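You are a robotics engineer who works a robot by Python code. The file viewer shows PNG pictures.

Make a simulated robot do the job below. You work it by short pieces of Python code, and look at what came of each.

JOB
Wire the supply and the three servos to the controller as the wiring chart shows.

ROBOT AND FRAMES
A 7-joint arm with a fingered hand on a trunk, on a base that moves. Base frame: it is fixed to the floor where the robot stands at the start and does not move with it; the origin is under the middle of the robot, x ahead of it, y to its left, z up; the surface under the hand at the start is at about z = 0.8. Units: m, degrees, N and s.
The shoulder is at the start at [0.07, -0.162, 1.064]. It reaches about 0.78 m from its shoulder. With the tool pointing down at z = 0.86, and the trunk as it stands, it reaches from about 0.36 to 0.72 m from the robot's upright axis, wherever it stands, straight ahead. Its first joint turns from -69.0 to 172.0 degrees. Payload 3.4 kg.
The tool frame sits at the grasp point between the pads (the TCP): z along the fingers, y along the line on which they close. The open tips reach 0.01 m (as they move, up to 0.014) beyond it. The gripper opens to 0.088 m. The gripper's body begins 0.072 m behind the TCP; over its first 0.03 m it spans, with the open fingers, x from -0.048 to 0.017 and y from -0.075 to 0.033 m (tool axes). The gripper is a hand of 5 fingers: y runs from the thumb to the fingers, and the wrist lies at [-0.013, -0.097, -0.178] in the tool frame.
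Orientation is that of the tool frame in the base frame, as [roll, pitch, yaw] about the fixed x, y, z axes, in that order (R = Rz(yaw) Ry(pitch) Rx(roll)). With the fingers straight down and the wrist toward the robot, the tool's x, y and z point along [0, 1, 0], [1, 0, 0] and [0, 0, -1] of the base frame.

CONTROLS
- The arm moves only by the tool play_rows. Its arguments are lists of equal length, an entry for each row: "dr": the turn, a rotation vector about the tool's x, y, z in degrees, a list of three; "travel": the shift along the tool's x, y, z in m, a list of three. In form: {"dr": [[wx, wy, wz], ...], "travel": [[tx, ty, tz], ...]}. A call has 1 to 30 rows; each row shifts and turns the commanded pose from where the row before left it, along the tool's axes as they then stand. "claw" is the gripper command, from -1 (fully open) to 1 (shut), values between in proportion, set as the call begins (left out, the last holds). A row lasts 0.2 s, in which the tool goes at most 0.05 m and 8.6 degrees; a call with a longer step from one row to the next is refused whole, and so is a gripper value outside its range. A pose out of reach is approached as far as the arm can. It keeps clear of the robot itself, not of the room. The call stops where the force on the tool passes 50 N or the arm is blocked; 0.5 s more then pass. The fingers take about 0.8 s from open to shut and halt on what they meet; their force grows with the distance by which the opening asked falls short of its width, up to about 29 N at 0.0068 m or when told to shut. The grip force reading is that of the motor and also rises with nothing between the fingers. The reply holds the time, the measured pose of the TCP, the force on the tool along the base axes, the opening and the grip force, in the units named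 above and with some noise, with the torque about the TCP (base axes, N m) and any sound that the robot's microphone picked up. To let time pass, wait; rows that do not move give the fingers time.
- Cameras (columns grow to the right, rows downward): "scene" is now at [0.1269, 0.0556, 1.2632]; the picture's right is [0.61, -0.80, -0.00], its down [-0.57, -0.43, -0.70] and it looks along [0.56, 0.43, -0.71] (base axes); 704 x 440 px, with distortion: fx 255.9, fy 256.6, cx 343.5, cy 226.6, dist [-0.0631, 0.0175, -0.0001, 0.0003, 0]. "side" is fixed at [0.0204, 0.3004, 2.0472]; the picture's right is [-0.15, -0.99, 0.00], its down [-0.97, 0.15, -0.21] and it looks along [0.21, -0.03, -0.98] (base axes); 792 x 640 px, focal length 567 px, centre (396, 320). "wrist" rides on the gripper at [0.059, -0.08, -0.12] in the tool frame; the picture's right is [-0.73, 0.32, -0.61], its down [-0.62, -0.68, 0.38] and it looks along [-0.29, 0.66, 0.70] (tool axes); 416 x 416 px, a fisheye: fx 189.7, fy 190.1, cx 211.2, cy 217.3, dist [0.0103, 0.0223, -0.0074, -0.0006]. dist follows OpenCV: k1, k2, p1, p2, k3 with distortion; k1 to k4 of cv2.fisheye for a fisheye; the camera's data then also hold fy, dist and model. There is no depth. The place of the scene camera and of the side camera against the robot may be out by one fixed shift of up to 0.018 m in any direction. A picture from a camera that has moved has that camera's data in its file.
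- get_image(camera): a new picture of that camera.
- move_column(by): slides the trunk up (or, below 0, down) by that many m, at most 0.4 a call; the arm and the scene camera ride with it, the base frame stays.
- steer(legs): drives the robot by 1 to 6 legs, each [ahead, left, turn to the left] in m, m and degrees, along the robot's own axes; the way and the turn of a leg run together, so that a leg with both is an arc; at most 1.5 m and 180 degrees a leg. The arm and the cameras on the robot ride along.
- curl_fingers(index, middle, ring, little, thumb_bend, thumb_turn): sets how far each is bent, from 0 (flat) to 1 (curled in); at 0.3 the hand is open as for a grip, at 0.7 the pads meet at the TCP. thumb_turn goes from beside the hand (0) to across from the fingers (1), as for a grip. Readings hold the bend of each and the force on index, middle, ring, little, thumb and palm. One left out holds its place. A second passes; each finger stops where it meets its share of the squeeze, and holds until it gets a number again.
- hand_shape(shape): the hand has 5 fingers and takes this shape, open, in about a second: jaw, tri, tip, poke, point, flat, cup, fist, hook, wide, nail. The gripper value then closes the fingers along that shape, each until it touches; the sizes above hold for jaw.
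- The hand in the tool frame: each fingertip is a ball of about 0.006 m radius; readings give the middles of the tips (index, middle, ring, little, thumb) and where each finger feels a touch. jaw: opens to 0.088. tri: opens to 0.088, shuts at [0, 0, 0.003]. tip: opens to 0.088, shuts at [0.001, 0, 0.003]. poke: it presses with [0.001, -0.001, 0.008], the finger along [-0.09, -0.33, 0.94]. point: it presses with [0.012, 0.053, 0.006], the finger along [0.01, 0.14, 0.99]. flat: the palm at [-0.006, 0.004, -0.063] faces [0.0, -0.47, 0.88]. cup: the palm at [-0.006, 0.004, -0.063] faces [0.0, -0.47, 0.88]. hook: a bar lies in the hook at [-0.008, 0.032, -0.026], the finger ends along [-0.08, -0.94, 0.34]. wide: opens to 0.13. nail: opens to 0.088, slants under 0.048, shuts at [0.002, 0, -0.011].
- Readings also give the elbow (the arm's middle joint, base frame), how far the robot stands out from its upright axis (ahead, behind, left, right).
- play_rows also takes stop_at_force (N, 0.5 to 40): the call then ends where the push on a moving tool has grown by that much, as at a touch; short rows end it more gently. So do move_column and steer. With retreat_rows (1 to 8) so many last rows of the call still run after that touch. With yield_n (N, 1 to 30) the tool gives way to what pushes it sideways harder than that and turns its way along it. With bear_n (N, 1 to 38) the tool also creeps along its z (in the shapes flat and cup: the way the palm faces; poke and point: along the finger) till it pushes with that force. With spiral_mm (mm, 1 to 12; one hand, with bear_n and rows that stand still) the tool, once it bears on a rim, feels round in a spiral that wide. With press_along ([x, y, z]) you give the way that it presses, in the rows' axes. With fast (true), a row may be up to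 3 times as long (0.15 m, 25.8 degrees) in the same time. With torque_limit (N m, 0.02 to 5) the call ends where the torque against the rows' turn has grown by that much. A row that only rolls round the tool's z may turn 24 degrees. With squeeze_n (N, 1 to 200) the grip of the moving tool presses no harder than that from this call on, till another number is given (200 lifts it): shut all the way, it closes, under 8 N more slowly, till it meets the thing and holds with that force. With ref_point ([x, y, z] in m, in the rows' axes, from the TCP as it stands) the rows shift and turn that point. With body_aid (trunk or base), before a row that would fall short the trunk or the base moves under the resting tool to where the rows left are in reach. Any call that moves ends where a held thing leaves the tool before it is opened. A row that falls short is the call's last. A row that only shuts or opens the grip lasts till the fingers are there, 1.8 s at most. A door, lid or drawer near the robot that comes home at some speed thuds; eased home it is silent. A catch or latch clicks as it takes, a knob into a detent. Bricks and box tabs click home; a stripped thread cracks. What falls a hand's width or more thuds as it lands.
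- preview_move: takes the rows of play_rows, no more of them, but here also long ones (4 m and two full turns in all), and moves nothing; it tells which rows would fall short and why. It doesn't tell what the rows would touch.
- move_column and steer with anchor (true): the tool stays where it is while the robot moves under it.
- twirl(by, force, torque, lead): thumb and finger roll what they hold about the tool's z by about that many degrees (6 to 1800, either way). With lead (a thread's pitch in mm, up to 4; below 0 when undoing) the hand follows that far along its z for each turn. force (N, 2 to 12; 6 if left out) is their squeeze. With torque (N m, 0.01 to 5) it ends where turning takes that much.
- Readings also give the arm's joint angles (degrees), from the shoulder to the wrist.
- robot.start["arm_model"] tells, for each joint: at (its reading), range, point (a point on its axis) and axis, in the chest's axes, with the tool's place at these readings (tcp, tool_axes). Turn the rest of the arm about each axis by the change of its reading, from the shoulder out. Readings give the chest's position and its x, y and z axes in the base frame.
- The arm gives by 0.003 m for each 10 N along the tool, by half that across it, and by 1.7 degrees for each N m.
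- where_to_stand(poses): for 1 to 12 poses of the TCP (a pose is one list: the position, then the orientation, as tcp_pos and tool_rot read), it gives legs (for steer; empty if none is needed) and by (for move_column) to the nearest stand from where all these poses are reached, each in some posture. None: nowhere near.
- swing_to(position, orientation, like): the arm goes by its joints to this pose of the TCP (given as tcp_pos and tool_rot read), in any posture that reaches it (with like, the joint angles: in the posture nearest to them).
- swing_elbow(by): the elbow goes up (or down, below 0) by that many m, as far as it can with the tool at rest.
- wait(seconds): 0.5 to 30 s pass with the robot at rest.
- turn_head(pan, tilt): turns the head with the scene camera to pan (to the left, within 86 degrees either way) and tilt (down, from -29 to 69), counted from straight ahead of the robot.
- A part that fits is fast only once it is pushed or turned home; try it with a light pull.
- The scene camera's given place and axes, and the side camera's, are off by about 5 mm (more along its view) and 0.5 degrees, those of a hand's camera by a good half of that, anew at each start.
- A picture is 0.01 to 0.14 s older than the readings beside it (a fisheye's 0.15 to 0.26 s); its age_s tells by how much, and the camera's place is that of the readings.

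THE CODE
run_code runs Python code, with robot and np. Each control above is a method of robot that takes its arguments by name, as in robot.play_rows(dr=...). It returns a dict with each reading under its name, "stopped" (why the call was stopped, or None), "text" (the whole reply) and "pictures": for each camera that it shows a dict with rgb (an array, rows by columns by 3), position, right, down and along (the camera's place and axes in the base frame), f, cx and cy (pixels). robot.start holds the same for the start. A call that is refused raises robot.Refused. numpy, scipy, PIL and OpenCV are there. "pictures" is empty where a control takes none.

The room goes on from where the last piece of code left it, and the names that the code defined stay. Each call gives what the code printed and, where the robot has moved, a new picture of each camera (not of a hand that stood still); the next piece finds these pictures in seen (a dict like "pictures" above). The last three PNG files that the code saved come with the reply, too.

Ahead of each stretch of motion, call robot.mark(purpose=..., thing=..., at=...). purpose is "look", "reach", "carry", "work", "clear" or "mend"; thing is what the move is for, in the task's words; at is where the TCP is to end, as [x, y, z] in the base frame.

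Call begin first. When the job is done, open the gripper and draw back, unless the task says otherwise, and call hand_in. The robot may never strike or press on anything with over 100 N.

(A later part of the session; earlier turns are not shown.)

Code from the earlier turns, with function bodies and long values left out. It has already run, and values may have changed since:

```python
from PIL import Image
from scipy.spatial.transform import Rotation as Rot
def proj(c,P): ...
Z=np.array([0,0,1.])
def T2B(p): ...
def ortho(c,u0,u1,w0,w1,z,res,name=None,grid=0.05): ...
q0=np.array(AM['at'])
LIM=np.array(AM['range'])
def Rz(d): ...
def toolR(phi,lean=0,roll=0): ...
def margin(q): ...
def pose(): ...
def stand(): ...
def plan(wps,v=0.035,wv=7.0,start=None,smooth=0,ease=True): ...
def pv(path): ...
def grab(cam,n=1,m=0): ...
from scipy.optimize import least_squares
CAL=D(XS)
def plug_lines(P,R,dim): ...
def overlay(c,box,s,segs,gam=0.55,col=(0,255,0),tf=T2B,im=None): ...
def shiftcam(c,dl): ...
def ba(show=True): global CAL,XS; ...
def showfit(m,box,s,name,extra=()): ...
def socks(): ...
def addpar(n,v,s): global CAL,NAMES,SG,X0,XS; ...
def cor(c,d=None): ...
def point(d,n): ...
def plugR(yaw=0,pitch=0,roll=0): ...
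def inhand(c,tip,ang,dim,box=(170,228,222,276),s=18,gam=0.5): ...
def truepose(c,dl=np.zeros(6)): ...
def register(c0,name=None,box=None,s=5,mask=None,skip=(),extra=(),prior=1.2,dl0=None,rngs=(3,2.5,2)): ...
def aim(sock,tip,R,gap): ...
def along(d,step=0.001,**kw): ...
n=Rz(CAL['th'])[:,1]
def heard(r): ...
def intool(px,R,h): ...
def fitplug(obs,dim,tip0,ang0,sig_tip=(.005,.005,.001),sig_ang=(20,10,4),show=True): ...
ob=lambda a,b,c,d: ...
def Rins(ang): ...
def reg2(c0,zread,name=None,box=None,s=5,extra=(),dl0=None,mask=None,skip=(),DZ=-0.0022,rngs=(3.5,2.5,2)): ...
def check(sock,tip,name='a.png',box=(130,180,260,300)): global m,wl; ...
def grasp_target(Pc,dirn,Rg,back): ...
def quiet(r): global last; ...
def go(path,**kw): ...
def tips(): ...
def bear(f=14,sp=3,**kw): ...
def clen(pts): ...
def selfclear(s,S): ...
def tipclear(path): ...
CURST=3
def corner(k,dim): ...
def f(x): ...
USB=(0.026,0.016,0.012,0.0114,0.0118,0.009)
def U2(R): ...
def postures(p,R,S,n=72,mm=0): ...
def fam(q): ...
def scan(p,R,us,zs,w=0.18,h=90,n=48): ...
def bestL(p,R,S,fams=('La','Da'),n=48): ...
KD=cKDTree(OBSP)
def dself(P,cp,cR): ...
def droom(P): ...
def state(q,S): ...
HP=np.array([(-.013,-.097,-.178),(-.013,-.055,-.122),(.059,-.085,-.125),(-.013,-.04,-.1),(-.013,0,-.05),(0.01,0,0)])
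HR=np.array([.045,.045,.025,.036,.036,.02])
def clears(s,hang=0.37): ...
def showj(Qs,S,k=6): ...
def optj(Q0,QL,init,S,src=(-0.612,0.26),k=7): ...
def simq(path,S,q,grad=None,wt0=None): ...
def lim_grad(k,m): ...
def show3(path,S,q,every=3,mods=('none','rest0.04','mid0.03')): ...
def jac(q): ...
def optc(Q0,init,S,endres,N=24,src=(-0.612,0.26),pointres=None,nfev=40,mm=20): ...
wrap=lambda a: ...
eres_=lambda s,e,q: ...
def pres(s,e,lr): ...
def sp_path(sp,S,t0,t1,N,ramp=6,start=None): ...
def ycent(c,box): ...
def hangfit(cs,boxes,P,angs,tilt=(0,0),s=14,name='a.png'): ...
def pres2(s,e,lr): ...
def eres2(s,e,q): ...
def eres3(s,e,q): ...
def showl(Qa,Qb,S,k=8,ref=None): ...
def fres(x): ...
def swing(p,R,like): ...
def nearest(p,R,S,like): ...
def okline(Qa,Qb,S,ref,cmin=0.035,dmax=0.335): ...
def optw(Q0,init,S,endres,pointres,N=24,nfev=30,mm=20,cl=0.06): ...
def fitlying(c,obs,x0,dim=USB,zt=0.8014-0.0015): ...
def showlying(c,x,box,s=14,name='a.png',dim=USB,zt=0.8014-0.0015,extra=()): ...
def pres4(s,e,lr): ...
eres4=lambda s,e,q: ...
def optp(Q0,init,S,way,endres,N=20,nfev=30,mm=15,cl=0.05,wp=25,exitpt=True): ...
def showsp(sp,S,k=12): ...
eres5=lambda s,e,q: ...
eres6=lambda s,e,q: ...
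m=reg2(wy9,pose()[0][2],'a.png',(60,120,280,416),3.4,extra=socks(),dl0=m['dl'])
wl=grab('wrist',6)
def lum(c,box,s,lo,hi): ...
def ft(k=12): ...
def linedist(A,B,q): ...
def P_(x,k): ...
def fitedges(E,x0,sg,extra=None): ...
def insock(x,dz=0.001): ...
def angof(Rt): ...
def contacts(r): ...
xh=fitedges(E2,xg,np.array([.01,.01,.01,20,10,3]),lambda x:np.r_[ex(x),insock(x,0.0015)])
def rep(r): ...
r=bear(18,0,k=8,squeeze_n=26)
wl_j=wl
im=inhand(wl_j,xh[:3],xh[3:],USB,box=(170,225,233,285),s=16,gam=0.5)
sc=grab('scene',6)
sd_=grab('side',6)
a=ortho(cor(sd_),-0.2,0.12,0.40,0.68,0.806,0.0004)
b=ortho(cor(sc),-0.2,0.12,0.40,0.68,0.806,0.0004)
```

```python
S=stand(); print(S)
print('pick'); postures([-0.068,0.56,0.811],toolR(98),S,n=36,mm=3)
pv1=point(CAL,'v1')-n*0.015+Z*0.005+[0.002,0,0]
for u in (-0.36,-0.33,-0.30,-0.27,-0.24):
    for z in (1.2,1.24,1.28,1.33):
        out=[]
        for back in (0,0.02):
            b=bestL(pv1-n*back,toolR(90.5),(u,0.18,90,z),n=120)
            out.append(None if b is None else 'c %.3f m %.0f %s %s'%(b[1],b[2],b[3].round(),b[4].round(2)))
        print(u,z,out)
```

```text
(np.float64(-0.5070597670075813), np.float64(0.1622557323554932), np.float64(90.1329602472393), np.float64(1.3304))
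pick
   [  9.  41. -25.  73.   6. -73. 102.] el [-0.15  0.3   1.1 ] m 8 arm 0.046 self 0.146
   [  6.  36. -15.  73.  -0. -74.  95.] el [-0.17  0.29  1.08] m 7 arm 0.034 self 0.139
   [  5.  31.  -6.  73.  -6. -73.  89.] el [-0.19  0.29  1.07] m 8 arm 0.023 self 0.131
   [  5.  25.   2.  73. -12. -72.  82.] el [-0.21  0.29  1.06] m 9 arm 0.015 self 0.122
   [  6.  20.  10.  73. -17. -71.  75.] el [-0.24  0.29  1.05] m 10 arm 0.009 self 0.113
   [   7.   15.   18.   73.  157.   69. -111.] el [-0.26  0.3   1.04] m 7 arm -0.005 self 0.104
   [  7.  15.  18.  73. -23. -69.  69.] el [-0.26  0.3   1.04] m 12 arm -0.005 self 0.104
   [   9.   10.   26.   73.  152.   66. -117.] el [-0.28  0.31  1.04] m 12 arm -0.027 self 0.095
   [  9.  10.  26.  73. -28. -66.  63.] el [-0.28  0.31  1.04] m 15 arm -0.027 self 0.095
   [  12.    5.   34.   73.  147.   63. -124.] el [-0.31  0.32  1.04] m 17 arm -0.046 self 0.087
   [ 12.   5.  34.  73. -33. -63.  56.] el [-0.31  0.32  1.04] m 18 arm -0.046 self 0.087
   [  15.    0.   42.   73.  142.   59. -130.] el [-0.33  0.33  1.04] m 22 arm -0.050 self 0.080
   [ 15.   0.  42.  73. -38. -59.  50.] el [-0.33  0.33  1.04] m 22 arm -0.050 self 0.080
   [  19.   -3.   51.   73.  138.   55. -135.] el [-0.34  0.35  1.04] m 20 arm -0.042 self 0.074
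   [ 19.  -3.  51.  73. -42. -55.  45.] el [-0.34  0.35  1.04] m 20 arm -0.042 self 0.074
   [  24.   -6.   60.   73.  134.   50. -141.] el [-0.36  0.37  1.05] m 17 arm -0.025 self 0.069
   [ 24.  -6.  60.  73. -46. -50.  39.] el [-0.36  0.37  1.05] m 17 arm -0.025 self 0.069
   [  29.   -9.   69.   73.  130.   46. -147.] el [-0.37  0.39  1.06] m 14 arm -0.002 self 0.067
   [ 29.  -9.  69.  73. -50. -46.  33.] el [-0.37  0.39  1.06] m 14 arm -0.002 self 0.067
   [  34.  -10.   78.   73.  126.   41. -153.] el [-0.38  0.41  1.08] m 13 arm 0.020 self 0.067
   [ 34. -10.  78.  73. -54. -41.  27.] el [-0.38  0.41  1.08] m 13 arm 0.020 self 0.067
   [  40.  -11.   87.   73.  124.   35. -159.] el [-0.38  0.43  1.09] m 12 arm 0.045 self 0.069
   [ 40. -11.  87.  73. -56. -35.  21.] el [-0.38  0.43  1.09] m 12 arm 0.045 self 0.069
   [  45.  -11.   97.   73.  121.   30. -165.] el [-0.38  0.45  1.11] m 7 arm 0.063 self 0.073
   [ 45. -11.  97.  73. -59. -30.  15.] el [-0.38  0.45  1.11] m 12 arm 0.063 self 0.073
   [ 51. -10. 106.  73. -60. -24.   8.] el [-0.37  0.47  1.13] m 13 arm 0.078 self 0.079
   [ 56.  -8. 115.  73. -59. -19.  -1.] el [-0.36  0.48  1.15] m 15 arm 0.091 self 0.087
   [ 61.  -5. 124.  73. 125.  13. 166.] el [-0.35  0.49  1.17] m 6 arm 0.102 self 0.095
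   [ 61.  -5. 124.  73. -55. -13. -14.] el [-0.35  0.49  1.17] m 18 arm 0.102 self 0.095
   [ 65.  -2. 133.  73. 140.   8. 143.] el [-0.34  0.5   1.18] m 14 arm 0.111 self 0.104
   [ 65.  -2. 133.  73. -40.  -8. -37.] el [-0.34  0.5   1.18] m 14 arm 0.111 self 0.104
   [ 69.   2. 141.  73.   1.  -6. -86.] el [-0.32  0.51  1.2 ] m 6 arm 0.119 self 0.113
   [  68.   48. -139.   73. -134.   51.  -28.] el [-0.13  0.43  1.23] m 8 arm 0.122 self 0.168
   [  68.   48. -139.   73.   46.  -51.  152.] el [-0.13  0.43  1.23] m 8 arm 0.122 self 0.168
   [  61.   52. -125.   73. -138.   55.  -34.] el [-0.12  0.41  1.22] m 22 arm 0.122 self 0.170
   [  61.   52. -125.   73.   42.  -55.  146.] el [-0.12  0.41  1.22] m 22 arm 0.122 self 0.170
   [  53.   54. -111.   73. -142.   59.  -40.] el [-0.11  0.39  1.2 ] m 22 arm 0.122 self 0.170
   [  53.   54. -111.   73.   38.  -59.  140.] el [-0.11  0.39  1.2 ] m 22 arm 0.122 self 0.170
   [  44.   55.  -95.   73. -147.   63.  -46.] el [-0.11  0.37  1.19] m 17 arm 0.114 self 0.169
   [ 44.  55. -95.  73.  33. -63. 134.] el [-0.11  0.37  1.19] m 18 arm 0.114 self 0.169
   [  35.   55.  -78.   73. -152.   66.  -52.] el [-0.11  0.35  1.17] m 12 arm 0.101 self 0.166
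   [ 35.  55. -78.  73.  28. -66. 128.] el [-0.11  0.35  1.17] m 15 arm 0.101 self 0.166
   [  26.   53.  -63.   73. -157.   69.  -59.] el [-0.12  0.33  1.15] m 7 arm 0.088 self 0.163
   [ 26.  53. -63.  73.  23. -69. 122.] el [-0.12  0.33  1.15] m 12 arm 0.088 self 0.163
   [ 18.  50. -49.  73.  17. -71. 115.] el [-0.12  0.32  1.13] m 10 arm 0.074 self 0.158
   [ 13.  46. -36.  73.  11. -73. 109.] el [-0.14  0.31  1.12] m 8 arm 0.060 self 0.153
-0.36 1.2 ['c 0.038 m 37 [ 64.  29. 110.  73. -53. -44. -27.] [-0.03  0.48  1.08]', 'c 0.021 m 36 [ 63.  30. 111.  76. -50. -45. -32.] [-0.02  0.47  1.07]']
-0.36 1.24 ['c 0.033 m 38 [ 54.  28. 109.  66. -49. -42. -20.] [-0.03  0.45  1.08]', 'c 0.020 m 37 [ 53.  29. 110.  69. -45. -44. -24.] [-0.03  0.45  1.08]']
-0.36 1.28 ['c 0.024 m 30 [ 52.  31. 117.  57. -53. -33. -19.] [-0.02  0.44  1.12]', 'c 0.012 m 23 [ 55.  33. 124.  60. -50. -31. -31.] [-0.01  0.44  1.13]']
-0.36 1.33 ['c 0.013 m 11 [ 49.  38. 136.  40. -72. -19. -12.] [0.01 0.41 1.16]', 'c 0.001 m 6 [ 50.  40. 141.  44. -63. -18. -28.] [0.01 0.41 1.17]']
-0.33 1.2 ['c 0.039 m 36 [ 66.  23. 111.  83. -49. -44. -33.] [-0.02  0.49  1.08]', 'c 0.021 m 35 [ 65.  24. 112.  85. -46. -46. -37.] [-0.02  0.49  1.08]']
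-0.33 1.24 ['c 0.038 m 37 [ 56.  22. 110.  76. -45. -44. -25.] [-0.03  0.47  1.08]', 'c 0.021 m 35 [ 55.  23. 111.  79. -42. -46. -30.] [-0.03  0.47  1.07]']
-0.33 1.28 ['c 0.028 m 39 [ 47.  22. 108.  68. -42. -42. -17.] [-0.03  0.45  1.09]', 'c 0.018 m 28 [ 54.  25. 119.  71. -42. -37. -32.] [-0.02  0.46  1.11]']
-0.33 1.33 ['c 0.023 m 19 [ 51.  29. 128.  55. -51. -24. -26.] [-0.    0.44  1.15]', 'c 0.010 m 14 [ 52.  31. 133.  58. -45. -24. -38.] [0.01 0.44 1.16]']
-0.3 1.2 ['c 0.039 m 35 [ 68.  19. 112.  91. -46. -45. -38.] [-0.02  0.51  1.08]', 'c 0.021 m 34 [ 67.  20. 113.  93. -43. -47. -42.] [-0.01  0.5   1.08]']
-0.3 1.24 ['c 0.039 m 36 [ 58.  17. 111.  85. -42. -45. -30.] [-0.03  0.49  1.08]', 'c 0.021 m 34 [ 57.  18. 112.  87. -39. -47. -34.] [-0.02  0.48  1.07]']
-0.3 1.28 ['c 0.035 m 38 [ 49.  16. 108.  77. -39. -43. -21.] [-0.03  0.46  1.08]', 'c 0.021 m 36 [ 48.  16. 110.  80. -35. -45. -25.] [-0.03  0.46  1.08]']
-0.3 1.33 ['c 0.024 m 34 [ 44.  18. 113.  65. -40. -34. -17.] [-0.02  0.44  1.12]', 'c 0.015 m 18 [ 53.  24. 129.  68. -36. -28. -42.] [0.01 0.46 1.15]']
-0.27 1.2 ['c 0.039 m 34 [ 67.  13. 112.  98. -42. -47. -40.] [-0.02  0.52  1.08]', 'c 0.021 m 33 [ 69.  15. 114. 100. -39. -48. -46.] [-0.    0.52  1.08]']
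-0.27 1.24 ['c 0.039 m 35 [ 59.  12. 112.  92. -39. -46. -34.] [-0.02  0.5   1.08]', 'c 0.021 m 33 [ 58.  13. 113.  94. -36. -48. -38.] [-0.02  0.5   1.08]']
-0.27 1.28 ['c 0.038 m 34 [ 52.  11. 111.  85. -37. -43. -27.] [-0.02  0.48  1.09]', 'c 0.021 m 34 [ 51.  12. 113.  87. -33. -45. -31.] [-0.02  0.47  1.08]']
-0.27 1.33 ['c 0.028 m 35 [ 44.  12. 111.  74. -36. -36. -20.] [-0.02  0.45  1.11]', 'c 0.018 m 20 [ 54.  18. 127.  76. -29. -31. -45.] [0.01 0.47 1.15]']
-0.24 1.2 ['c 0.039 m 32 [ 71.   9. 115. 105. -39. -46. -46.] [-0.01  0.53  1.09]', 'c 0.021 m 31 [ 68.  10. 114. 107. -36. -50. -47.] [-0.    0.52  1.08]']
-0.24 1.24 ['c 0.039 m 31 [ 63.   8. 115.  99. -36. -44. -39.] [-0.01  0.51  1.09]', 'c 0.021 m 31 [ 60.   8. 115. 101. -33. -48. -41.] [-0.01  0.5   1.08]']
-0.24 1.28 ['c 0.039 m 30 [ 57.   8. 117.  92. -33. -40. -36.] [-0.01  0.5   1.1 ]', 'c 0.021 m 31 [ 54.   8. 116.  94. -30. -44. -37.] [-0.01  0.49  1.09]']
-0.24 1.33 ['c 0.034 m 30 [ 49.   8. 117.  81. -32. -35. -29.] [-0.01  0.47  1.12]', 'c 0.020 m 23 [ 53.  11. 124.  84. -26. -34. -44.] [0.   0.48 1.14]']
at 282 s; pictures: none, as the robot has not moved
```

```python
qn=np.array(last['joint angles'])
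best=[]
for pa in [(0.155,0.44,0.93),(0.15,0.46,0.97),(0.13,0.48,1.02),(0.10,0.50,1.0),(0.08,0.52,1.05)]:
    Qa=nearest(pa,toolR(88,-2,0),S,qn)
    for pb in [(-0.068,0.555,0.93),(-0.06,0.555,1.0),(-0.04,0.555,1.05),(0.0,0.555,1.05)]:
        for j3 in (90,105,120):
            try: Qb=nearest(pb,toolR(98),S,np.array([56+(j3-115)*0.6,-8,j3,80,-59,-25,-1]))
            except Exception: continue
            ST=[state(Qa+(Qb-Qa)*t,S) for t in np.linspace(0,1,31)]
            c=min(clears(s)[0] for s in ST); sl=min(clears(s)[1] for s in ST)
            P=np.array([s['p'] for s in ST]); A_,B_=P[0],P[-1]; d=(B_-A_)/np.linalg.norm(B_-A_)
            dev=np.linalg.norm((P-A_)-np.clip((P-A_)@d,0,np.linalg.norm(B_-A_))[:,None]*d,axis=1).max()
            print(pa,pb,Qb.round(),'room %.3f self %.3f dev %.3f sink %.3f'%(c,sl,dev,min(A_[2],B_[2])-P[:,2].min()),'mg %.0f'%margin(Qb))
```

```text
(0.155, 0.44, 0.93) (-0.068, 0.555, 0.93) [ 55. -18.  92.  99. -53. -46.  -3.] room -0.095 self 0.095 dev 0.526 sink 0.006 mg 5
(0.155, 0.44, 0.93) (-0.068, 0.555, 0.93) [ 62. -17. 101.  99. -54. -40. -10.] room -0.094 self 0.104 dev 0.558 sink 0.004 mg 6
(0.155, 0.44, 0.93) (-0.068, 0.555, 0.93) [ 68. -16. 109.  99. -53. -35. -16.] room -0.092 self 0.112 dev 0.583 sink 0.001 mg 7
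(0.155, 0.44, 0.93) (-0.06, 0.555, 1.0) [ 62. -18.  89. 107. -57. -54.  -9.] room -0.095 self 0.104 dev 0.502 sink 0.006 mg 5
(0.155, 0.44, 0.93) (-0.06, 0.555, 1.0) [ 69. -17.  98. 107. -58. -47. -15.] room -0.095 self 0.114 dev 0.533 sink 0.003 mg 6
(0.155, 0.44, 0.93) (-0.06, 0.555, 1.0) [ 75. -16. 105. 107. -58. -41. -20.] room -0.093 self 0.122 dev 0.557 sink 0.001 mg 7
(0.155, 0.44, 0.93) (-0.04, 0.555, 1.05) [ 68. -14.  87. 109. -61. -58. -13.] room -0.095 self 0.118 dev 0.487 sink 0.004 mg 9
(0.155, 0.44, 0.93) (-0.04, 0.555, 1.05) [ 76. -14.  96. 109. -63. -50. -18.] room -0.094 self 0.126 dev 0.516 sink 0.002 mg 9
(0.155, 0.44, 0.93) (-0.04, 0.555, 1.05) [ 82. -13. 103. 109. -64. -44. -23.] room -0.093 self 0.126 dev 0.538 sink 0.000 mg 10
(0.155, 0.44, 0.93) (0.0, 0.555, 1.05) [ 68.  -7.  88. 102. -60. -58. -14.] room -0.091 self 0.128 dev 0.485 sink 0.002 mg 16
(0.155, 0.44, 0.93) (0.0, 0.555, 1.05) [ 76.  -7.  95. 102. -63. -51. -19.] room -0.090 self 0.136 dev 0.513 sink 0.000 mg 16
(0.155, 0.44, 0.93) (0.0, 0.555, 1.05) [ 81.  -6. 102. 102. -65. -45. -23.] room -0.088 self 0.141 dev 0.534 sink 0.000 mg 17
(0.15, 0.46, 0.97) (-0.068, 0.555, 0.93) [ 55. -18.  92.  99. -53. -46.  -3.] room -0.115 self 0.095 dev 0.624 sink 0.000 mg 5
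(0.15, 0.46, 0.97) (-0.068, 0.555, 0.93) [ 62. -17. 101.  99. -54. -40. -10.] room -0.112 self 0.104 dev 0.654 sink 0.000 mg 6
(0.15, 0.46, 0.97) (-0.068, 0.555, 0.93) [ 68. -16. 109.  99. -53. -35. -16.] room -0.108 self 0.112 dev 0.674 sink 0.000 mg 7
(0.15, 0.46, 0.97) (-0.06, 0.555, 1.0) [ 62. -18.  89. 107. -57. -54.  -9.] room -0.111 self 0.104 dev 0.596 sink 0.000 mg 5
(0.15, 0.46, 0.97) (-0.06, 0.555, 1.0) [ 69. -17.  98. 107. -58. -47. -15.] room -0.109 self 0.114 dev 0.625 sink 0.000 mg 6
(0.15, 0.46, 0.97) (-0.06, 0.555, 1.0) [ 75. -16. 105. 107. -58. -41. -20.] room -0.107 self 0.122 dev 0.647 sink 0.000 mg 7
(0.15, 0.46, 0.97) (-0.04, 0.555, 1.05) [ 68. -14.  87. 109. -61. -58. -13.] room -0.107 self 0.118 dev 0.578 sink 0.000 mg 9
(0.15, 0.46, 0.97) (-0.04, 0.555, 1.05) [ 76. -14.  96. 109. -63. -50. -18.] room -0.107 self 0.126 dev 0.605 sink 0.000 mg 9
(0.15, 0.46, 0.97) (-0.04, 0.555, 1.05) [ 82. -13. 103. 109. -64. -44. -23.] room -0.104 self 0.126 dev 0.625 sink 0.000 mg 10
(0.15, 0.46, 0.97) (0.0, 0.555, 1.05) [ 68.  -7.  88. 102. -60. -58. -14.] room -0.105 self 0.128 dev 0.577 sink 0.000 mg 16
(0.15, 0.46, 0.97) (0.0, 0.555, 1.05) [ 76.  -7.  95. 102. -63. -51. -19.] room -0.104 self 0.136 dev 0.603 sink 0.000 mg 16
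(0.15, 0.46, 0.97) (0.0, 0.555, 1.05) [ 81.  -6. 102. 102. -65. -45. -23.] room -0.102 self 0.141 dev 0.622 sink 0.000 mg 17
(0.13, 0.48, 1.02) (-0.068, 0.555, 0.93) [ 55. -18.  92.  99. -53. -46.  -3.] room -0.069 self 0.095 dev 0.543 sink 0.000 mg 5
(0.13, 0.48, 1.02) (-0.068, 0.555, 0.93) [ 62. -17. 101.  99. -54. -40. -10.] room -0.064 self 0.104 dev 0.561 sink 0.000 mg 6
(0.13, 0.48, 1.02) (-0.068, 0.555, 0.93) [ 68. -16. 109.  99. -53. -35. -16.] room -0.061 self 0.112 dev 0.576 sink 0.000 mg 7
(0.13, 0.48, 1.02) (-0.06, 0.555, 1.0) [ 62. -18.  89. 107. -57. -54.  -9.] room -0.066 self 0.104 dev 0.549 sink 0.000 mg 5
(0.13, 0.48, 1.02) (-0.06, 0.555, 1.0) [ 69. -17.  98. 107. -58. -47. -15.] room -0.065 self 0.114 dev 0.576 sink 0.000 mg 6
(0.13, 0.48, 1.02) (-0.06, 0.555, 1.0) [ 75. -16. 105. 107. -58. -41. -20.] room -0.061 self 0.122 dev 0.595 sink 0.000 mg 7
(0.13, 0.48, 1.02) (-0.04, 0.555, 1.05) [ 68. -14.  87. 109. -61. -58. -13.] room -0.066 self 0.118 dev 0.533 sink 0.000 mg 9
(0.13, 0.48, 1.02) (-0.04, 0.555, 1.05) [ 76. -14.  96. 109. -63. -50. -18.] room -0.063 self 0.126 dev 0.560 sink 0.000 mg 9
(0.13, 0.48, 1.02) (-0.04, 0.555, 1.05) [ 82. -13. 103. 109. -64. -44. -23.] room -0.059 self 0.126 dev 0.580 sink 0.000 mg 10
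(0.13, 0.48, 1.02) (0.0, 0.555, 1.05) [ 68.  -7.  88. 102. -60. -58. -14.] room -0.063 self 0.128 dev 0.535 sink 0.000 mg 16
(0.13, 0.48, 1.02) (0.0, 0.555, 1.05) [ 76.  -7.  95. 102. -63. -51. -19.] room -0.060 self 0.136 dev 0.560 sink 0.000 mg 16
(0.13, 0.48, 1.02) (0.0, 0.555, 1.05) [ 81.  -6. 102. 102. -65. -45. -23.] room -0.057 self 0.141 dev 0.580 sink 0.000 mg 17
(0.1, 0.5, 1.0) (-0.068, 0.555, 0.93) [ 55. -18.  92.  99. -53. -46.  -3.] room -0.069 self 0.095 dev 0.533 sink 0.000 mg 5
(0.1, 0.5, 1.0) (-0.068, 0.555, 0.93) [ 62. -17. 101.  99. -54. -40. -10.] room -0.065 self 0.104 dev 0.552 sink 0.000 mg 6
(0.1, 0.5, 1.0) (-0.068, 0.555, 0.93) [ 68. -16. 109.  99. -53. -35. -16.] room -0.062 self 0.112 dev 0.567 sink 0.000 mg 7
(0.1, 0.5, 1.0) (-0.06, 0.555, 1.0) [ 62. -18.  89. 107. -57. -54.  -9.] room -0.067 self 0.104 dev 0.538 sink 0.000 mg 5
(0.1, 0.5, 1.0) (-0.06, 0.555, 1.0) [ 69. -17.  98. 107. -58. -47. -15.] room -0.065 self 0.114 dev 0.566 sink 0.000 mg 6
(0.1, 0.5, 1.0) (-0.06, 0.555, 1.0) [ 75. -16. 105. 107. -58. -41. -20.] room -0.062 self 0.122 dev 0.587 sink 0.000 mg 7
(0.1, 0.5, 1.0) (-0.04, 0.555, 1.05) [ 68. -14.  87. 109. -61. -58. -13.] room -0.067 self 0.118 dev 0.521 sink 0.000 mg 9
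(0.1, 0.5, 1.0) (-0.04, 0.555, 1.05) [ 76. -14.  96. 109. -63. -50. -18.] room -0.064 self 0.126 dev 0.546 sink 0.000 mg 9
(0.1, 0.5, 1.0) (-0.04, 0.555, 1.05) [ 82. -13. 103. 109. -64. -44. -23.] room -0.061 self 0.126 dev 0.566 sink 0.000 mg 10
(0.1, 0.5, 1.0) (0.0, 0.555, 1.05) [ 68.  -7.  88. 102. -60. -58. -14.] room -0.065 self 0.128 dev 0.523 sink 0.000 mg 16
(0.1, 0.5, 1.0) (0.0, 0.555, 1.05) [ 76.  -7.  95. 102. -63. -51. -19.] room -0.063 self 0.136 dev 0.547 sink 0.000 mg 16
(0.1, 0.5, 1.0) (0.0, 0.555, 1.05) [ 81.  -6. 102. 102. -65. -45. -23.] room -0.059 self 0.141 dev 0.566 sink 0.000 mg 17
(0.08, 0.52, 1.05) (-0.068, 0.555, 0.93) [ 55. -18.  92.  99. -53. -46.  -3.] room 0.002 self 0.095 dev 0.383 sink 0.000 mg 5
(0.08, 0.52, 1.05) (-0.068, 0.555, 0.93) [ 62. -17. 101.  99. -54. -40. -10.] room 0.005 self 0.104 dev 0.406 sink 0.000 mg 6
(0.08, 0.52, 1.05) (-0.068, 0.555, 0.93) [ 68. -16. 109.  99. -53. -35. -16.] room 0.009 self 0.112 dev 0.426 sink 0.000 mg 7
(0.08, 0.52, 1.05) (-0.06, 0.555, 1.0) [ 62. -18.  89. 107. -57. -54.  -9.] room -0.002 self 0.104 dev 0.424 sink 0.000 mg 5
(0.08, 0.52, 1.05) (-0.06, 0.555, 1.0) [ 69. -17.  98. 107. -58. -47. -15.] room 0.002 self 0.114 dev 0.446 sink 0.000 mg 6
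(0.08, 0.52, 1.05) (-0.06, 0.555, 1.0) [ 75. -16. 105. 107. -58. -41. -20.] room 0.004 self 0.122 dev 0.464 sink 0.000 mg 7
(0.08, 0.52, 1.05) (-0.04, 0.555, 1.05) [ 68. -14.  87. 109. -61. -58. -13.] room -0.004 self 0.118 dev 0.455 sink 0.000 mg 9
(0.08, 0.52, 1.05) (-0.04, 0.555, 1.05) [ 76. -14.  96. 109. -63. -50. -18.] room -0.000 self 0.126 dev 0.477 sink 0.000 mg 9
(0.08, 0.52, 1.05) (-0.04, 0.555, 1.05) [ 82. -13. 103. 109. -64. -44. -23.] room 0.003 self 0.126 dev 0.494 sink 0.000 mg 10
(0.08, 0.52, 1.05) (0.0, 0.555, 1.05) [ 68.  -7.  88. 102. -60. -58. -14.] room -0.002 self 0.128 dev 0.462 sink 0.000 mg 16
(0.08, 0.52, 1.05) (0.0, 0.555, 1.05) [ 76.  -7.  95. 102. -63. -51. -19.] room 0.001 self 0.136 dev 0.483 sink 0.000 mg 16
(0.08, 0.52, 1.05) (0.0, 0.555, 1.05) [ 81.  -6. 102. 102. -65. -45. -23.] room 0.004 self 0.141 dev 0.500 sink 0.000 mg 17
at 282 s; pictures: none, as the robot has not moved
```

```python
def segstats(Qa,Qb,S,k=12):
    ST=[state(Qa+(Qb-Qa)*t,S) for t in np.linspace(0,1,k+1)]
    cl=np.array([clears(s)[:2] for s in ST]); P=np.array([s['p'] for s in ST]); A_,B_=P[0],P[-1]; L=max(np.linalg.norm(B_-A_),1e-6); d=(B_-A_)/L
    dev=np.linalg.norm((P-A_)-np.clip((P-A_)@d,0,L)[:,None]*d,axis=1)
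    return cl,P,dev,min(A_[2],B_[2])-P[:,2],ST
def optlegs(Qa,init,S,endres,cl0=0.06,k=10,nfev=40,dmax=0.12,mm=14):
    def f(x):
        Q=np.vstack([Qa,x.reshape(-1,7)]); r=[]
        for a,b in zip(Q[:-1],Q[1:]):
            cl,P,dev,sink,ST=segstats(a,b,S,k)
            r+=list((b-a)/150)+list(np.diff(P,axis=0).ravel()*8)+list(np.maximum(0,cl0-cl[1:,0])*40)+list(np.maximum(0,0.07-cl[1:,1])*40)+list(np.maximum(0,dev-dmax)*30)+list(np.maximum(0,sink-0.02)*30)+list(np.maximum(0,0.94-P[1:,2])*30)
            r+=list(np.maximum(0,mm-np.minimum(b-LIM[:,0],LIM[:,1]-b))/5)
        return np.r_[r,endres(ST[-1],Q[-1])]
    s=least_squares(f,np.ravel(init),x_scale=20,max_nfev=nfev); Q=np.vstack([Qa,s.x.reshape(-1,7)]); print('cost %.2f'%s.cost)
    for a,b in zip(Q[:-1],Q[1:]):
        cl,P,dev,sink,ST=segstats(a,b,S,30); print('  ',b.round(),'p',P[-1].round(3),'el',ST[-1]['el'].round(2),'room %.3f self %.3f dev %.3f sink %.3f len %.2f'%(cl[:,0].min(),cl[:,1].min(),dev.max(),sink.max(),np.linalg.norm(np.diff(P,axis=0),axis=1).sum()))
    return Q
def endpick(s,q): return np.r_[(s['p']-[-0.06,0.555,0.96])*[20,40,15],Rot.from_matrix(s['R']@toolR(98).T).as_rotvec()*4,max(0,100-q[2])/10]
import time; t0=time.time()
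pa=np.array([0.14,0.47,0.97]); Qa=nearest(pa,toolR(88,0,0),S,qn); print(Qa.round(),clears(state(Qa,S))[:2])
Qb=np.array([68,-12,109,95,-53,-35,-16.])
Q2=optlegs(Qa,[[5,35,20,60,-100,0,-40],Qb],S,endpick); print(time.time()-t0)
Q3=optlegs(Qa,[[0,50,-20,60,-110,0,-50],[15,20,60,65,-80,-10,-30],Qb],S,endpick); print(time.time()-t0)
```

```text
[  31.   87.  -68.   75. -128.   54.  -75.] (np.float64(0.059572693529271664), np.float64(0.22938551253650857))
cost 2.92
   [   5.   50.   -1.   37. -117.  -15.  -21.] p [0.203 0.573 0.993] el [-0.11  0.28  1.14] room 0.048 self 0.187 dev 0.123 sink 0.004 len 0.34
   [ 60. -10.  96.  89. -66. -42.   5.] p [-0.03   0.561  0.932] el [-0.38  0.5   1.17] room 0.048 self 0.111 dev 0.129 sink 0.000 len 0.47
6.849895715713501
cost 1.24
   [  13.   54.  -17.   37. -110.    4.  -54.] p [0.159 0.618 0.94 ] el [-0.1   0.3   1.15] room 0.059 self 0.191 dev 0.050 sink 0.000 len 0.23
   [  31.   18.   36.   34. -101.  -39.  -36.] p [0.104 0.608 0.951] el [-0.24  0.4   1.1 ] room 0.059 self 0.136 dev 0.077 sink 0.000 len 0.18
   [ 65. -10. 100.  96. -57. -48. -12.] p [-0.039  0.556  0.952] el [-0.37  0.51  1.2 ] room 0.059 self 0.118 dev 0.042 sink 0.000 len 0.19
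40.64321994781494
at 282 s; pictures: none, as the robot has not moved
```

```python
def optlegs2(Qs,init,S,firstres,endres,cl0=0.06,k=8,nfev=40,dmax=0.11,mm=14):
    def f(x):
        Q=np.vstack([Qs,x.reshape(-1,7)]); r=[]
        for i,(a,b) in enumerate(zip(Q[:-1],Q[1:])):
            cl,P,dev,sink,ST=segstats(a,b,S,k)
            r+=list((b-a)/150)+list(np.diff(P,axis=0).ravel()*8)+list(np.maximum(0,cl0-cl[(k//2 if i==0 else 1):,0])*40)+list(np.maximum(0,0.07-cl[1:,1])*40)+list(np.maximum(0,dev-dmax)*30)+list(np.maximum(0,sink-0.015)*40)+list(np.maximum(0,0.95-P[(k if i==0 else 1):,2])*30)
            r+=list(np.maximum(0,mm-np.minimum(b-LIM[:,0],LIM[:,1]-b))/5)
        return np.r_[r,endres(ST[-1],Q[-1]),firstres(Q[1])]
    s=least_squares(f,np.ravel(init),x_scale=20,max_nfev=nfev); Q=np.vstack([Qs,s.x.reshape(-1,7)]); print('cost %.2f'%s.cost)
    for a,b in zip(Q[:-1],Q[1:]):
        cl,P,dev,sink,ST=segstats(a,b,S,30); print('  ',b.round(),'p',P[-1].round(3),'el',ST[-1]['el'].round(2),'room %.3f self %.3f dev %.3f sink %.3f len %.2f'%(cl[:,0].min(),cl[:,1].min(),dev.max(),sink.max(),np.linalg.norm(np.diff(P,axis=0),axis=1).sum()),'z',ST[-1]['R'][:,2].round(2))
    return Q
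Qs=nearest((0.158,0.435,0.90),toolR(88,-3,0),S,qn); print(Qs.round())
Q3=optlegs2(Qs,[[35,75,-70,45,-120,15,-60],[25,22,30,36,-101,-30,-36],[65,-10,100,96,-57,-48,-12]],S,lambda q:[(q[2]+70)/3,max(0,16-q[5])/3],endpick)
print(KD.data.shape, KD.data[:,2].min())
```

```text
[  17.   81.  -66.   64. -131.   38.  -68.]
cost 1.85
   [ 43.  54. -70.  16. -80.  16. -20.] p [0.196 0.626 0.949] el [-0.11  0.38  1.19] room 0.025 self 0.191 dev 0.030 sink 0.009 len 0.21 z [ 0.54  0.82 -0.18]
   [  24.   33.    9.   16. -114.  -49.  -16.] p [0.159 0.544 0.979] el [-0.18  0.36  1.11] room 0.057 self 0.158 dev 0.052 sink 0.000 len 0.18 z [0.73 0.15 0.67]
   [ 64. -10.  99.  96. -56. -48. -12.] p [-0.037  0.556  0.95 ] el [-0.37  0.51  1.19] room 0.058 self 0.117 dev 0.069 sink 0.000 len 0.26 z [-0.07 -0.01 -1.  ]
(1910, 3) 0.8019999999999999
at 282 s; pictures: none, as the robot has not moved
```

```python
def optlegs3(Qs,init,S,res,cl0=0.06,k=8,nfev=40,dmax=0.11,mm=14,zmin=0.95):
    def f(x):
        Q=np.vstack([Qs,x.reshape(-1,7)]); r=[]
        for i,(a,b) in enumerate(zip(Q[:-1],Q[1:])):
            cl,P,dev,sink,ST=segstats(a,b,S,k)
            r+=list((b-a)/150)+list(np.diff(P,axis=0).ravel()*8)+list(np.maximum(0,cl0-cl[(k//2 if i==0 else 1):,0])*40)+list(np.maximum(0,0.07-cl[1:,1])*40)+list(np.maximum(0,dev-dmax)*30)+list(np.maximum(0,sink-0.015)*40)+list(np.maximum(0,zmin-P[(k if i==0 else 1):,2])*30)
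            r+=list(np.maximum(0,mm-np.minimum(b-LIM[:,0],LIM[:,1]-b))/5)+[max(0,38-b[3])/3]
        return np.r_[r,res(ST[-1],Q)]
    s=least_squares(f,np.ravel(init),x_scale=20,max_nfev=nfev); Q=np.vstack([Qs,s.x.reshape(-1,7)]); print('cost %.2f'%s.cost)
    for a,b in zip(Q[:-1],Q[1:]):
        cl,P,dev,sink,ST=segstats(a,b,S,30); print('  ',b.round(),'p',P[-1].round(3),'el',ST[-1]['el'].round(2),'room %.3f self %.3f dev %.3f sink %.3f len %.2f'%(cl[:,0].min(),cl[:,1].min(),dev.max(),sink.max(),np.linalg.norm(np.diff(P,axis=0),axis=1).sum()),'z',ST[-1]['R'][:,2].round(2),'x',ST[-1]['R'][:,0].round(2))
    return Q
Q3=optlegs3(Qs,[[35,70,-70,40,-110,16,-50],[25,22,30,38,-101,-35,-36],[65,-10,100,96,-57,-48,-12]],S,lambda s,Q:np.r_[endpick(s,Q[-1]),(Q[1][2]+70)/3,max(0,16-Q[1][5])/3])
```

```text
cost 2.06
   [ 41.  74. -70.  38. -62.  20. -23.] p [0.223 0.599 1.026] el [-0.06  0.31  1.25] room 0.025 self 0.219 dev 0.032 sink 0.000 len 0.23 z [ 0.52  0.84 -0.15] x [ 0.85 -0.52  0.07]
   [ 14.  43.  -8.  38. -85. -55. -14.] p [0.183 0.542 1.053] el [-0.14  0.32  1.12] room 0.057 self 0.173 dev 0.079 sink 0.000 len 0.21 z [ 0.68 -0.    0.73] x [ 0.44 -0.8  -0.41]
   [ 63. -10.  99.  97. -54. -49. -13.] p [-0.037  0.556  0.952] el [-0.37  0.51  1.19] room 0.059 self 0.116 dev 0.060 sink 0.000 len 0.30 z [-0.07  0.01 -1.  ] x [-0.15  0.99  0.02]
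at 282 s; pictures: none, as the robot has not moved
```

```python
p0_,R0__=pose()
s1=state(Q3[1],S); s0=state(Qs,S)
pB=p0_-n*0.006
wps=[(pB+Z*0.045,R0__),(np.array([0.16,0.445,0.915]),toolR(88,-6,0))]+[(lambda s:(s['p'],s['R']))(state(Qs+(Q3[1]-Qs)*t,S)) for t in (0.35,0.7,1.0)]
path=plan(wps,v=0.03,wv=7.5,start=(pB,R0__),smooth=6)
print(len(path)); show3(path,S,qn,every=2); pv(path)
```

```text
22
none min room 0.025 self 0.214 lead 0.046 0.102 at [ 2  0  1 20] margin 26 at 0 err 0.000 end [ 29.  72. -43.  38. -80.  25. -19.] [-0.06  0.31  1.24]
rest0.04 min room 0.025 self 0.215 lead 0.046 0.102 at [ 2  0  1 20] margin 26 at 0 err 0.000 end [ 48.  75. -83.  38. -52.  18. -27.] [-0.06  0.32  1.26]
     0 [0.16 0.43 0.85] [  19.   72.  -71.   53. -138.   34.  -61.] [-0.06  0.28  1.22] [0.032 0.215 1.    1.   ]
     2 [0.16 0.44 0.91] [  24.   82.  -75.   65. -132.   36.  -63.] [-0.05  0.27  1.27] [0.025 0.226 0.057 0.108]
     4 [0.16 0.46 0.92] [  28.   82.  -75.   62. -122.   34.  -61.] [-0.05  0.27  1.27] [0.032 0.226 0.071 0.108]
     6 [0.16 0.48 0.92] [  30.   80.  -76.   58. -113.   32.  -56.] [-0.05  0.28  1.27] [0.038 0.224 0.102 0.109]
     8 [0.16 0.5  0.92] [  33.   79.  -78.   54. -104.   30.  -51.] [-0.05  0.29  1.26] [0.043 0.223 0.117 0.108]
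     10 [0.17 0.52 0.94] [ 36.  78. -79.  51. -94.  28. -48.] [-0.05  0.29  1.26] [0.05  0.223 0.143 0.108]
     12 [0.18 0.54 0.95] [ 38.  78. -80.  48. -85.  26. -44.] [-0.05  0.29  1.26] [0.059 0.222 0.172 0.107]
     14 [0.19 0.56 0.97] [ 41.  77. -81.  46. -77.  24. -38.] [-0.05  0.3   1.26] [0.068 0.221 0.175 0.106]
     16 [0.2  0.58 0.99] [ 43.  76. -81.  43. -67.  22. -35.] [-0.05  0.31  1.26] [0.075 0.221 0.154 0.104]
     18 [0.21 0.59 1.01] [ 45.  75. -81.  40. -58.  20. -31.] [-0.06  0.31  1.26] [0.082 0.22  0.134 0.103]
     20 [0.22 0.6  1.03] [ 48.  75. -83.  38. -52.  18. -27.] [-0.06  0.32  1.26] [0.089 0.219 0.12  0.102]
mid0.03 min room 0.025 self 0.214 lead 0.046 0.102 at [ 2  0  1 20] margin 26 at 0 err 0.000 end [ 29.  72. -45.  38. -79.  25. -19.] [-0.06  0.31  1.24]
every row is in reach
fingertips at the last pose, as now bent (base frame): [[0.637, 0.132, 1.015], [0.637, 0.149, 1.013], [0.581, 0.16, 1.035], [0.577, 0.17, 1.036], [0.639, 0.141, 1.036]]
at 282 s; pictures: scene, wrist, side
```

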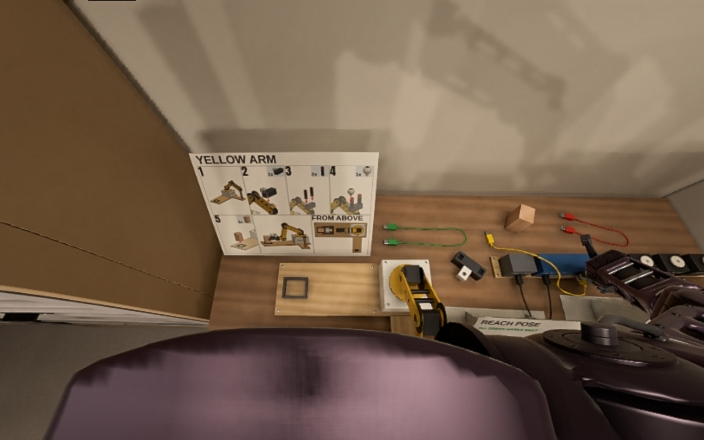

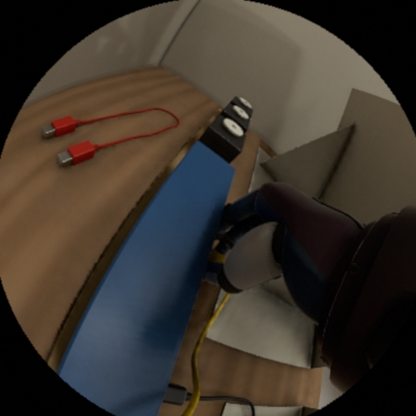

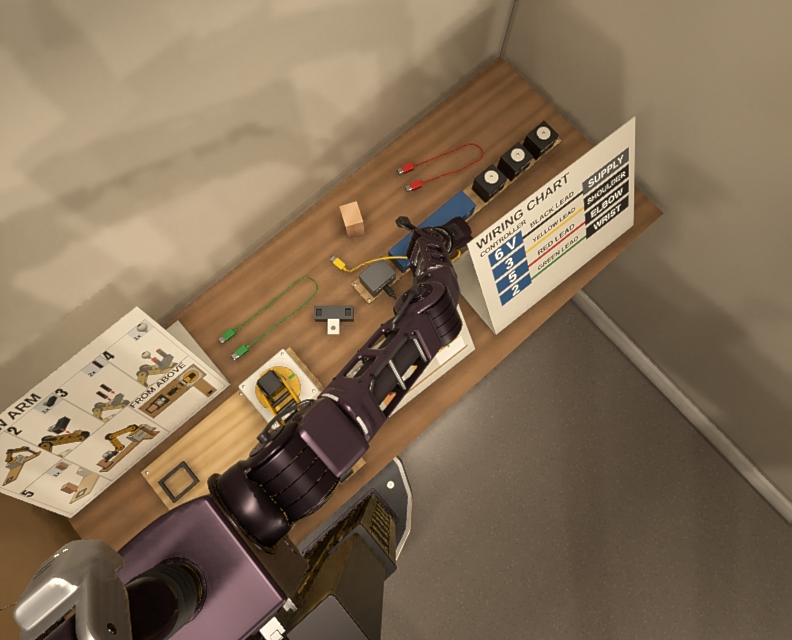

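```python
robot.mark(purpose='clear',thing='yellow plug in port 3',at=T2B(s1['p']).tolist())
p,R=pose()
r=go([(p,R),(p-n*0.004,R),(p-n*0.009,R),(p-n*0.013,R),(p-n*0.015,R)],claw=0.3)
p,R=check('k3',xh[:3],'a.png',box=(140,180,260,300)); wl_k=wl
Pk=point(CAL,'k3')-n*0.013
Image.fromarray(overlay(shiftcam(cor(wl_k),m['dl']),np.array((170,225,233,285)),16,plug_lines(Pk,Rz(90+CAL['th']),USB))).save('b.png')
```

```text
t 282.9 stop  p [0.1577 0.4313 0.8339] phi 87.2 zdir [ 0.035  0.079 -0.996] F [-0.4  0.3  0. ] w 0.0337 gf 0.0
   q [15.7, 69.8, -68.1, 50.2, -139.5, 32.5, -60.8] el [-0.071  0.284  1.207] stand [-0.506  0.167 90.146  1.331]
reg [-4.2   1.17 -2.97  0.02 -0.49  0.  ] n 193 mad 0.24 tip-socket [ 0.3  8.5 -1.2]
at 283 s; pictures: scene, wrist, side, a.png, b.png
```

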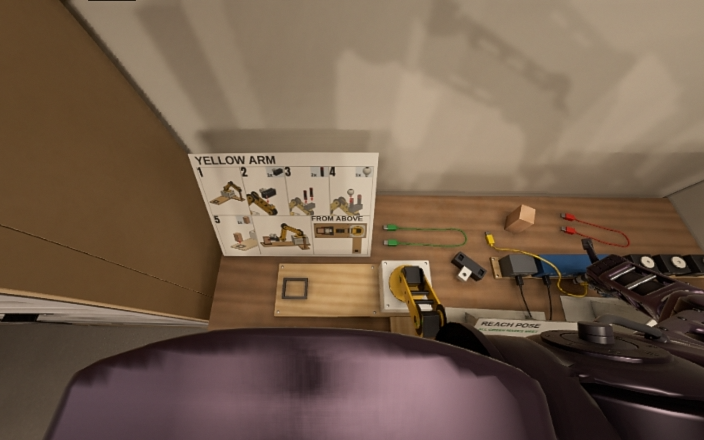

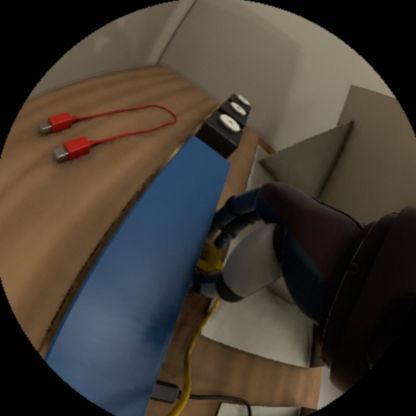

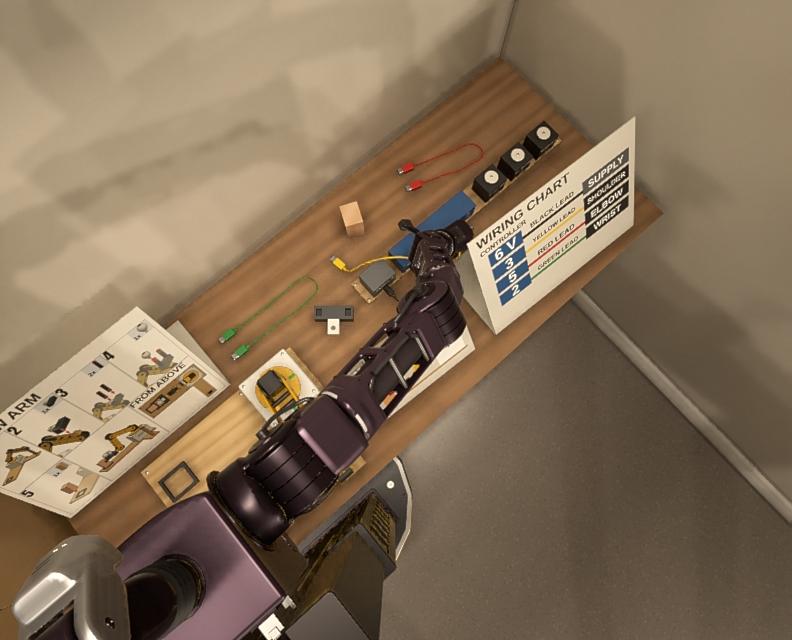

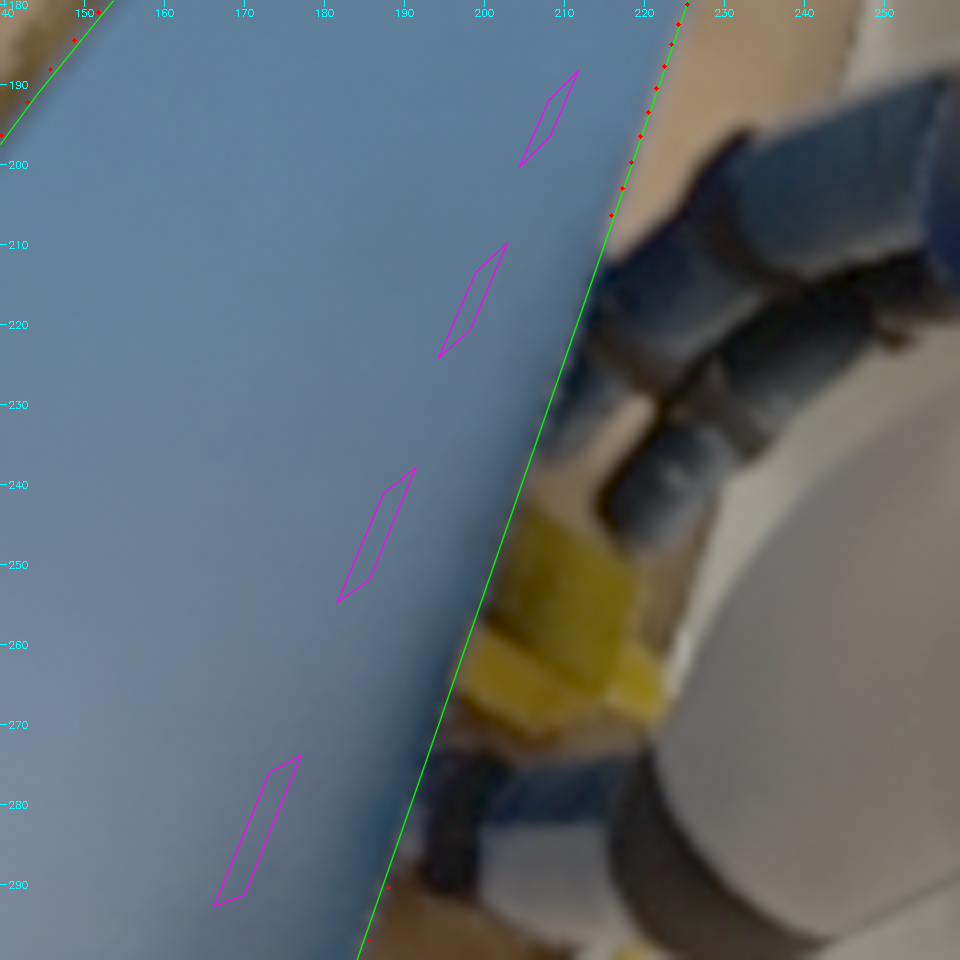

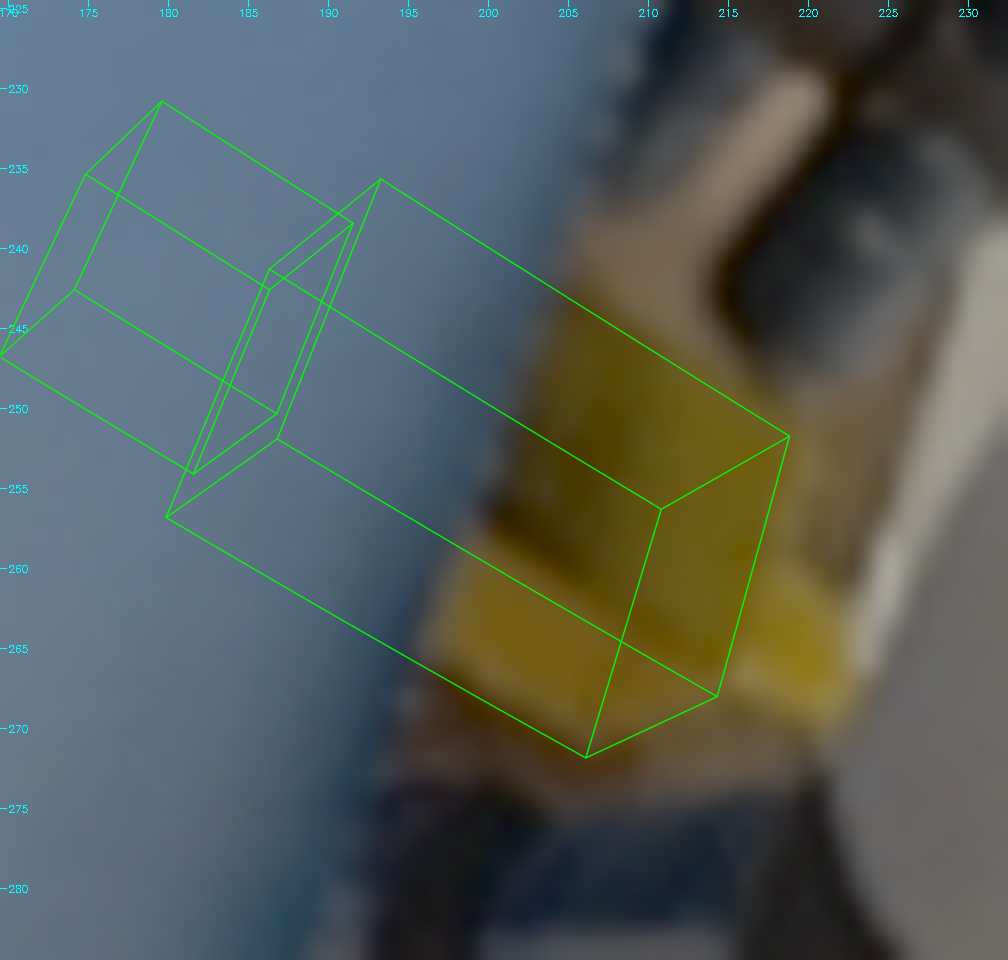

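```python
p0_,R0__=pose()
wps=[(p0_+Z*0.05+n*0.002,R0__),(np.array([0.16,0.447,0.915]),toolR(88,-6,0))]+[(lambda s:(s['p'],s['R']))(state(Qs+(Q3[1]-Qs)*t,S)) for t in (0.35,0.7,1.0)]
path=plan(wps,v=0.03,wv=7.5,smooth=6)
r=go(path)
qn=np.array(last['joint angles']); S=stand()
print(state(qn,S)['p'])
```

```text
t 287.6 stop  p [0.2222 0.5976 1.0275] phi -31.3 zdir [ 0.522  0.841 -0.141] F [-0.4 -0.4  0.4] w 0.0334 gf 0.0
   q [25.3, 74.8, -44.6, 43.3, -80.1, 22.5, -13.5] el [-0.057  0.297  1.246] stand [-0.506  0.167 90.146  1.331]
[0.2215 0.5992 1.0327]
at 288 s; pictures: scene, wrist, side
```

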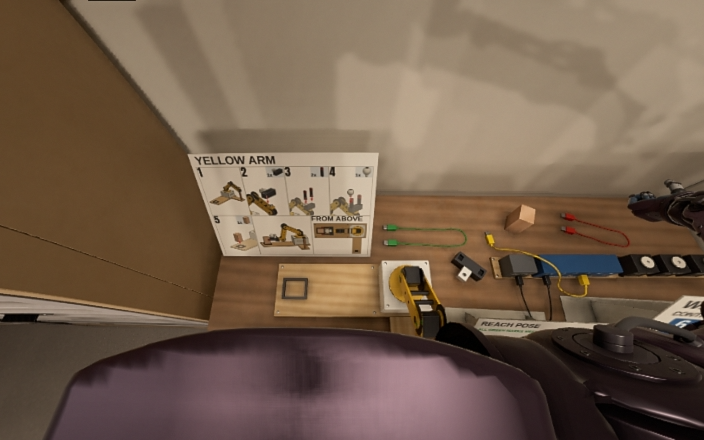

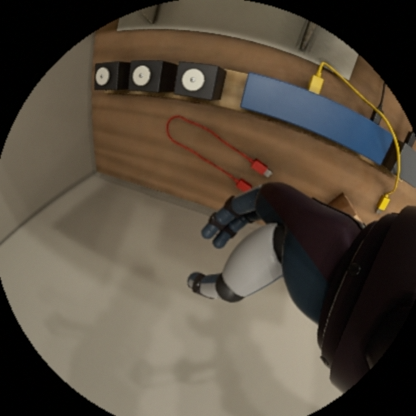

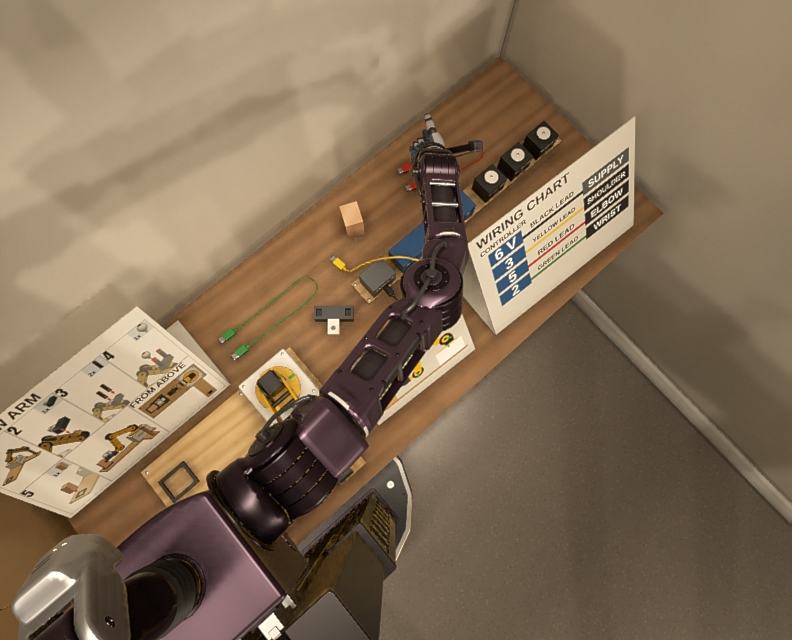

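```python
wv1=grab('wrist',4); wv1['st']=CURST
def endpick(s,q): return np.r_[(s['p']-[-0.06,0.555,0.95])*[20,40,15],Rot.from_matrix(s['R']@toolR(98).T).as_rotvec()*4,max(0,100-q[2])/10]
Q1=optlegs(qn,[[64,-10,99,96,-56,-48,-12]],S,endpick)
Q2=optlegs(qn,[[14,43,-8,38,-85,-45,-14],[64,-10,99,96,-56,-48,-12]],S,endpick,dmax=0.08)
```

```text
cost 11.60
   [  50.   15.   92.   16. -146.  -68.   89.] p [0.022 0.566 0.883] el [-0.24  0.46  1.14] room 0.034 self 0.143 dev 0.151 sink 0.000 len 0.61
cost 1.23
   [  21.   31.   10.   29. -102.  -48.  -14.] p [0.154 0.565 0.991] el [-0.18  0.36  1.1 ] room 0.059 self 0.155 dev 0.072 sink 0.000 len 0.20
   [ 63. -10.  99.  96. -55. -48. -12.] p [-0.038  0.556  0.941] el [-0.37  0.51  1.18] room 0.060 self 0.115 dev 0.053 sink 0.000 len 0.25
at 288 s; pictures: none, as the robot has not moved
```

```python
sA=state(Q2[1],S); sB=state(Q2[2],S)
robot.mark(purpose='reach',thing='second yellow plug',at=T2B(np.array([-0.068,0.56,0.811])).tolist())
try:
    r=swing(sA['p'],sA['R'],Q2[1]); print(r['text'][:300])
    qn=np.array(last['joint angles']); S=stand()
    cl,P,dev,sink,ST=segstats(qn,Q2[2],S,30); print(cl.min(0),dev.max(),sink.max())
    if np.abs(qn-Q2[1]).max()<15 and cl[:,0].min()>0.04:
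        r=swing(sB['p'],sB['R'],Q2[2])
except robot.Refused as e:
    print('refused',e)
```

```text
refused it found no way there; nothing moved
at 288 s; pictures: scene, wrist, side
```

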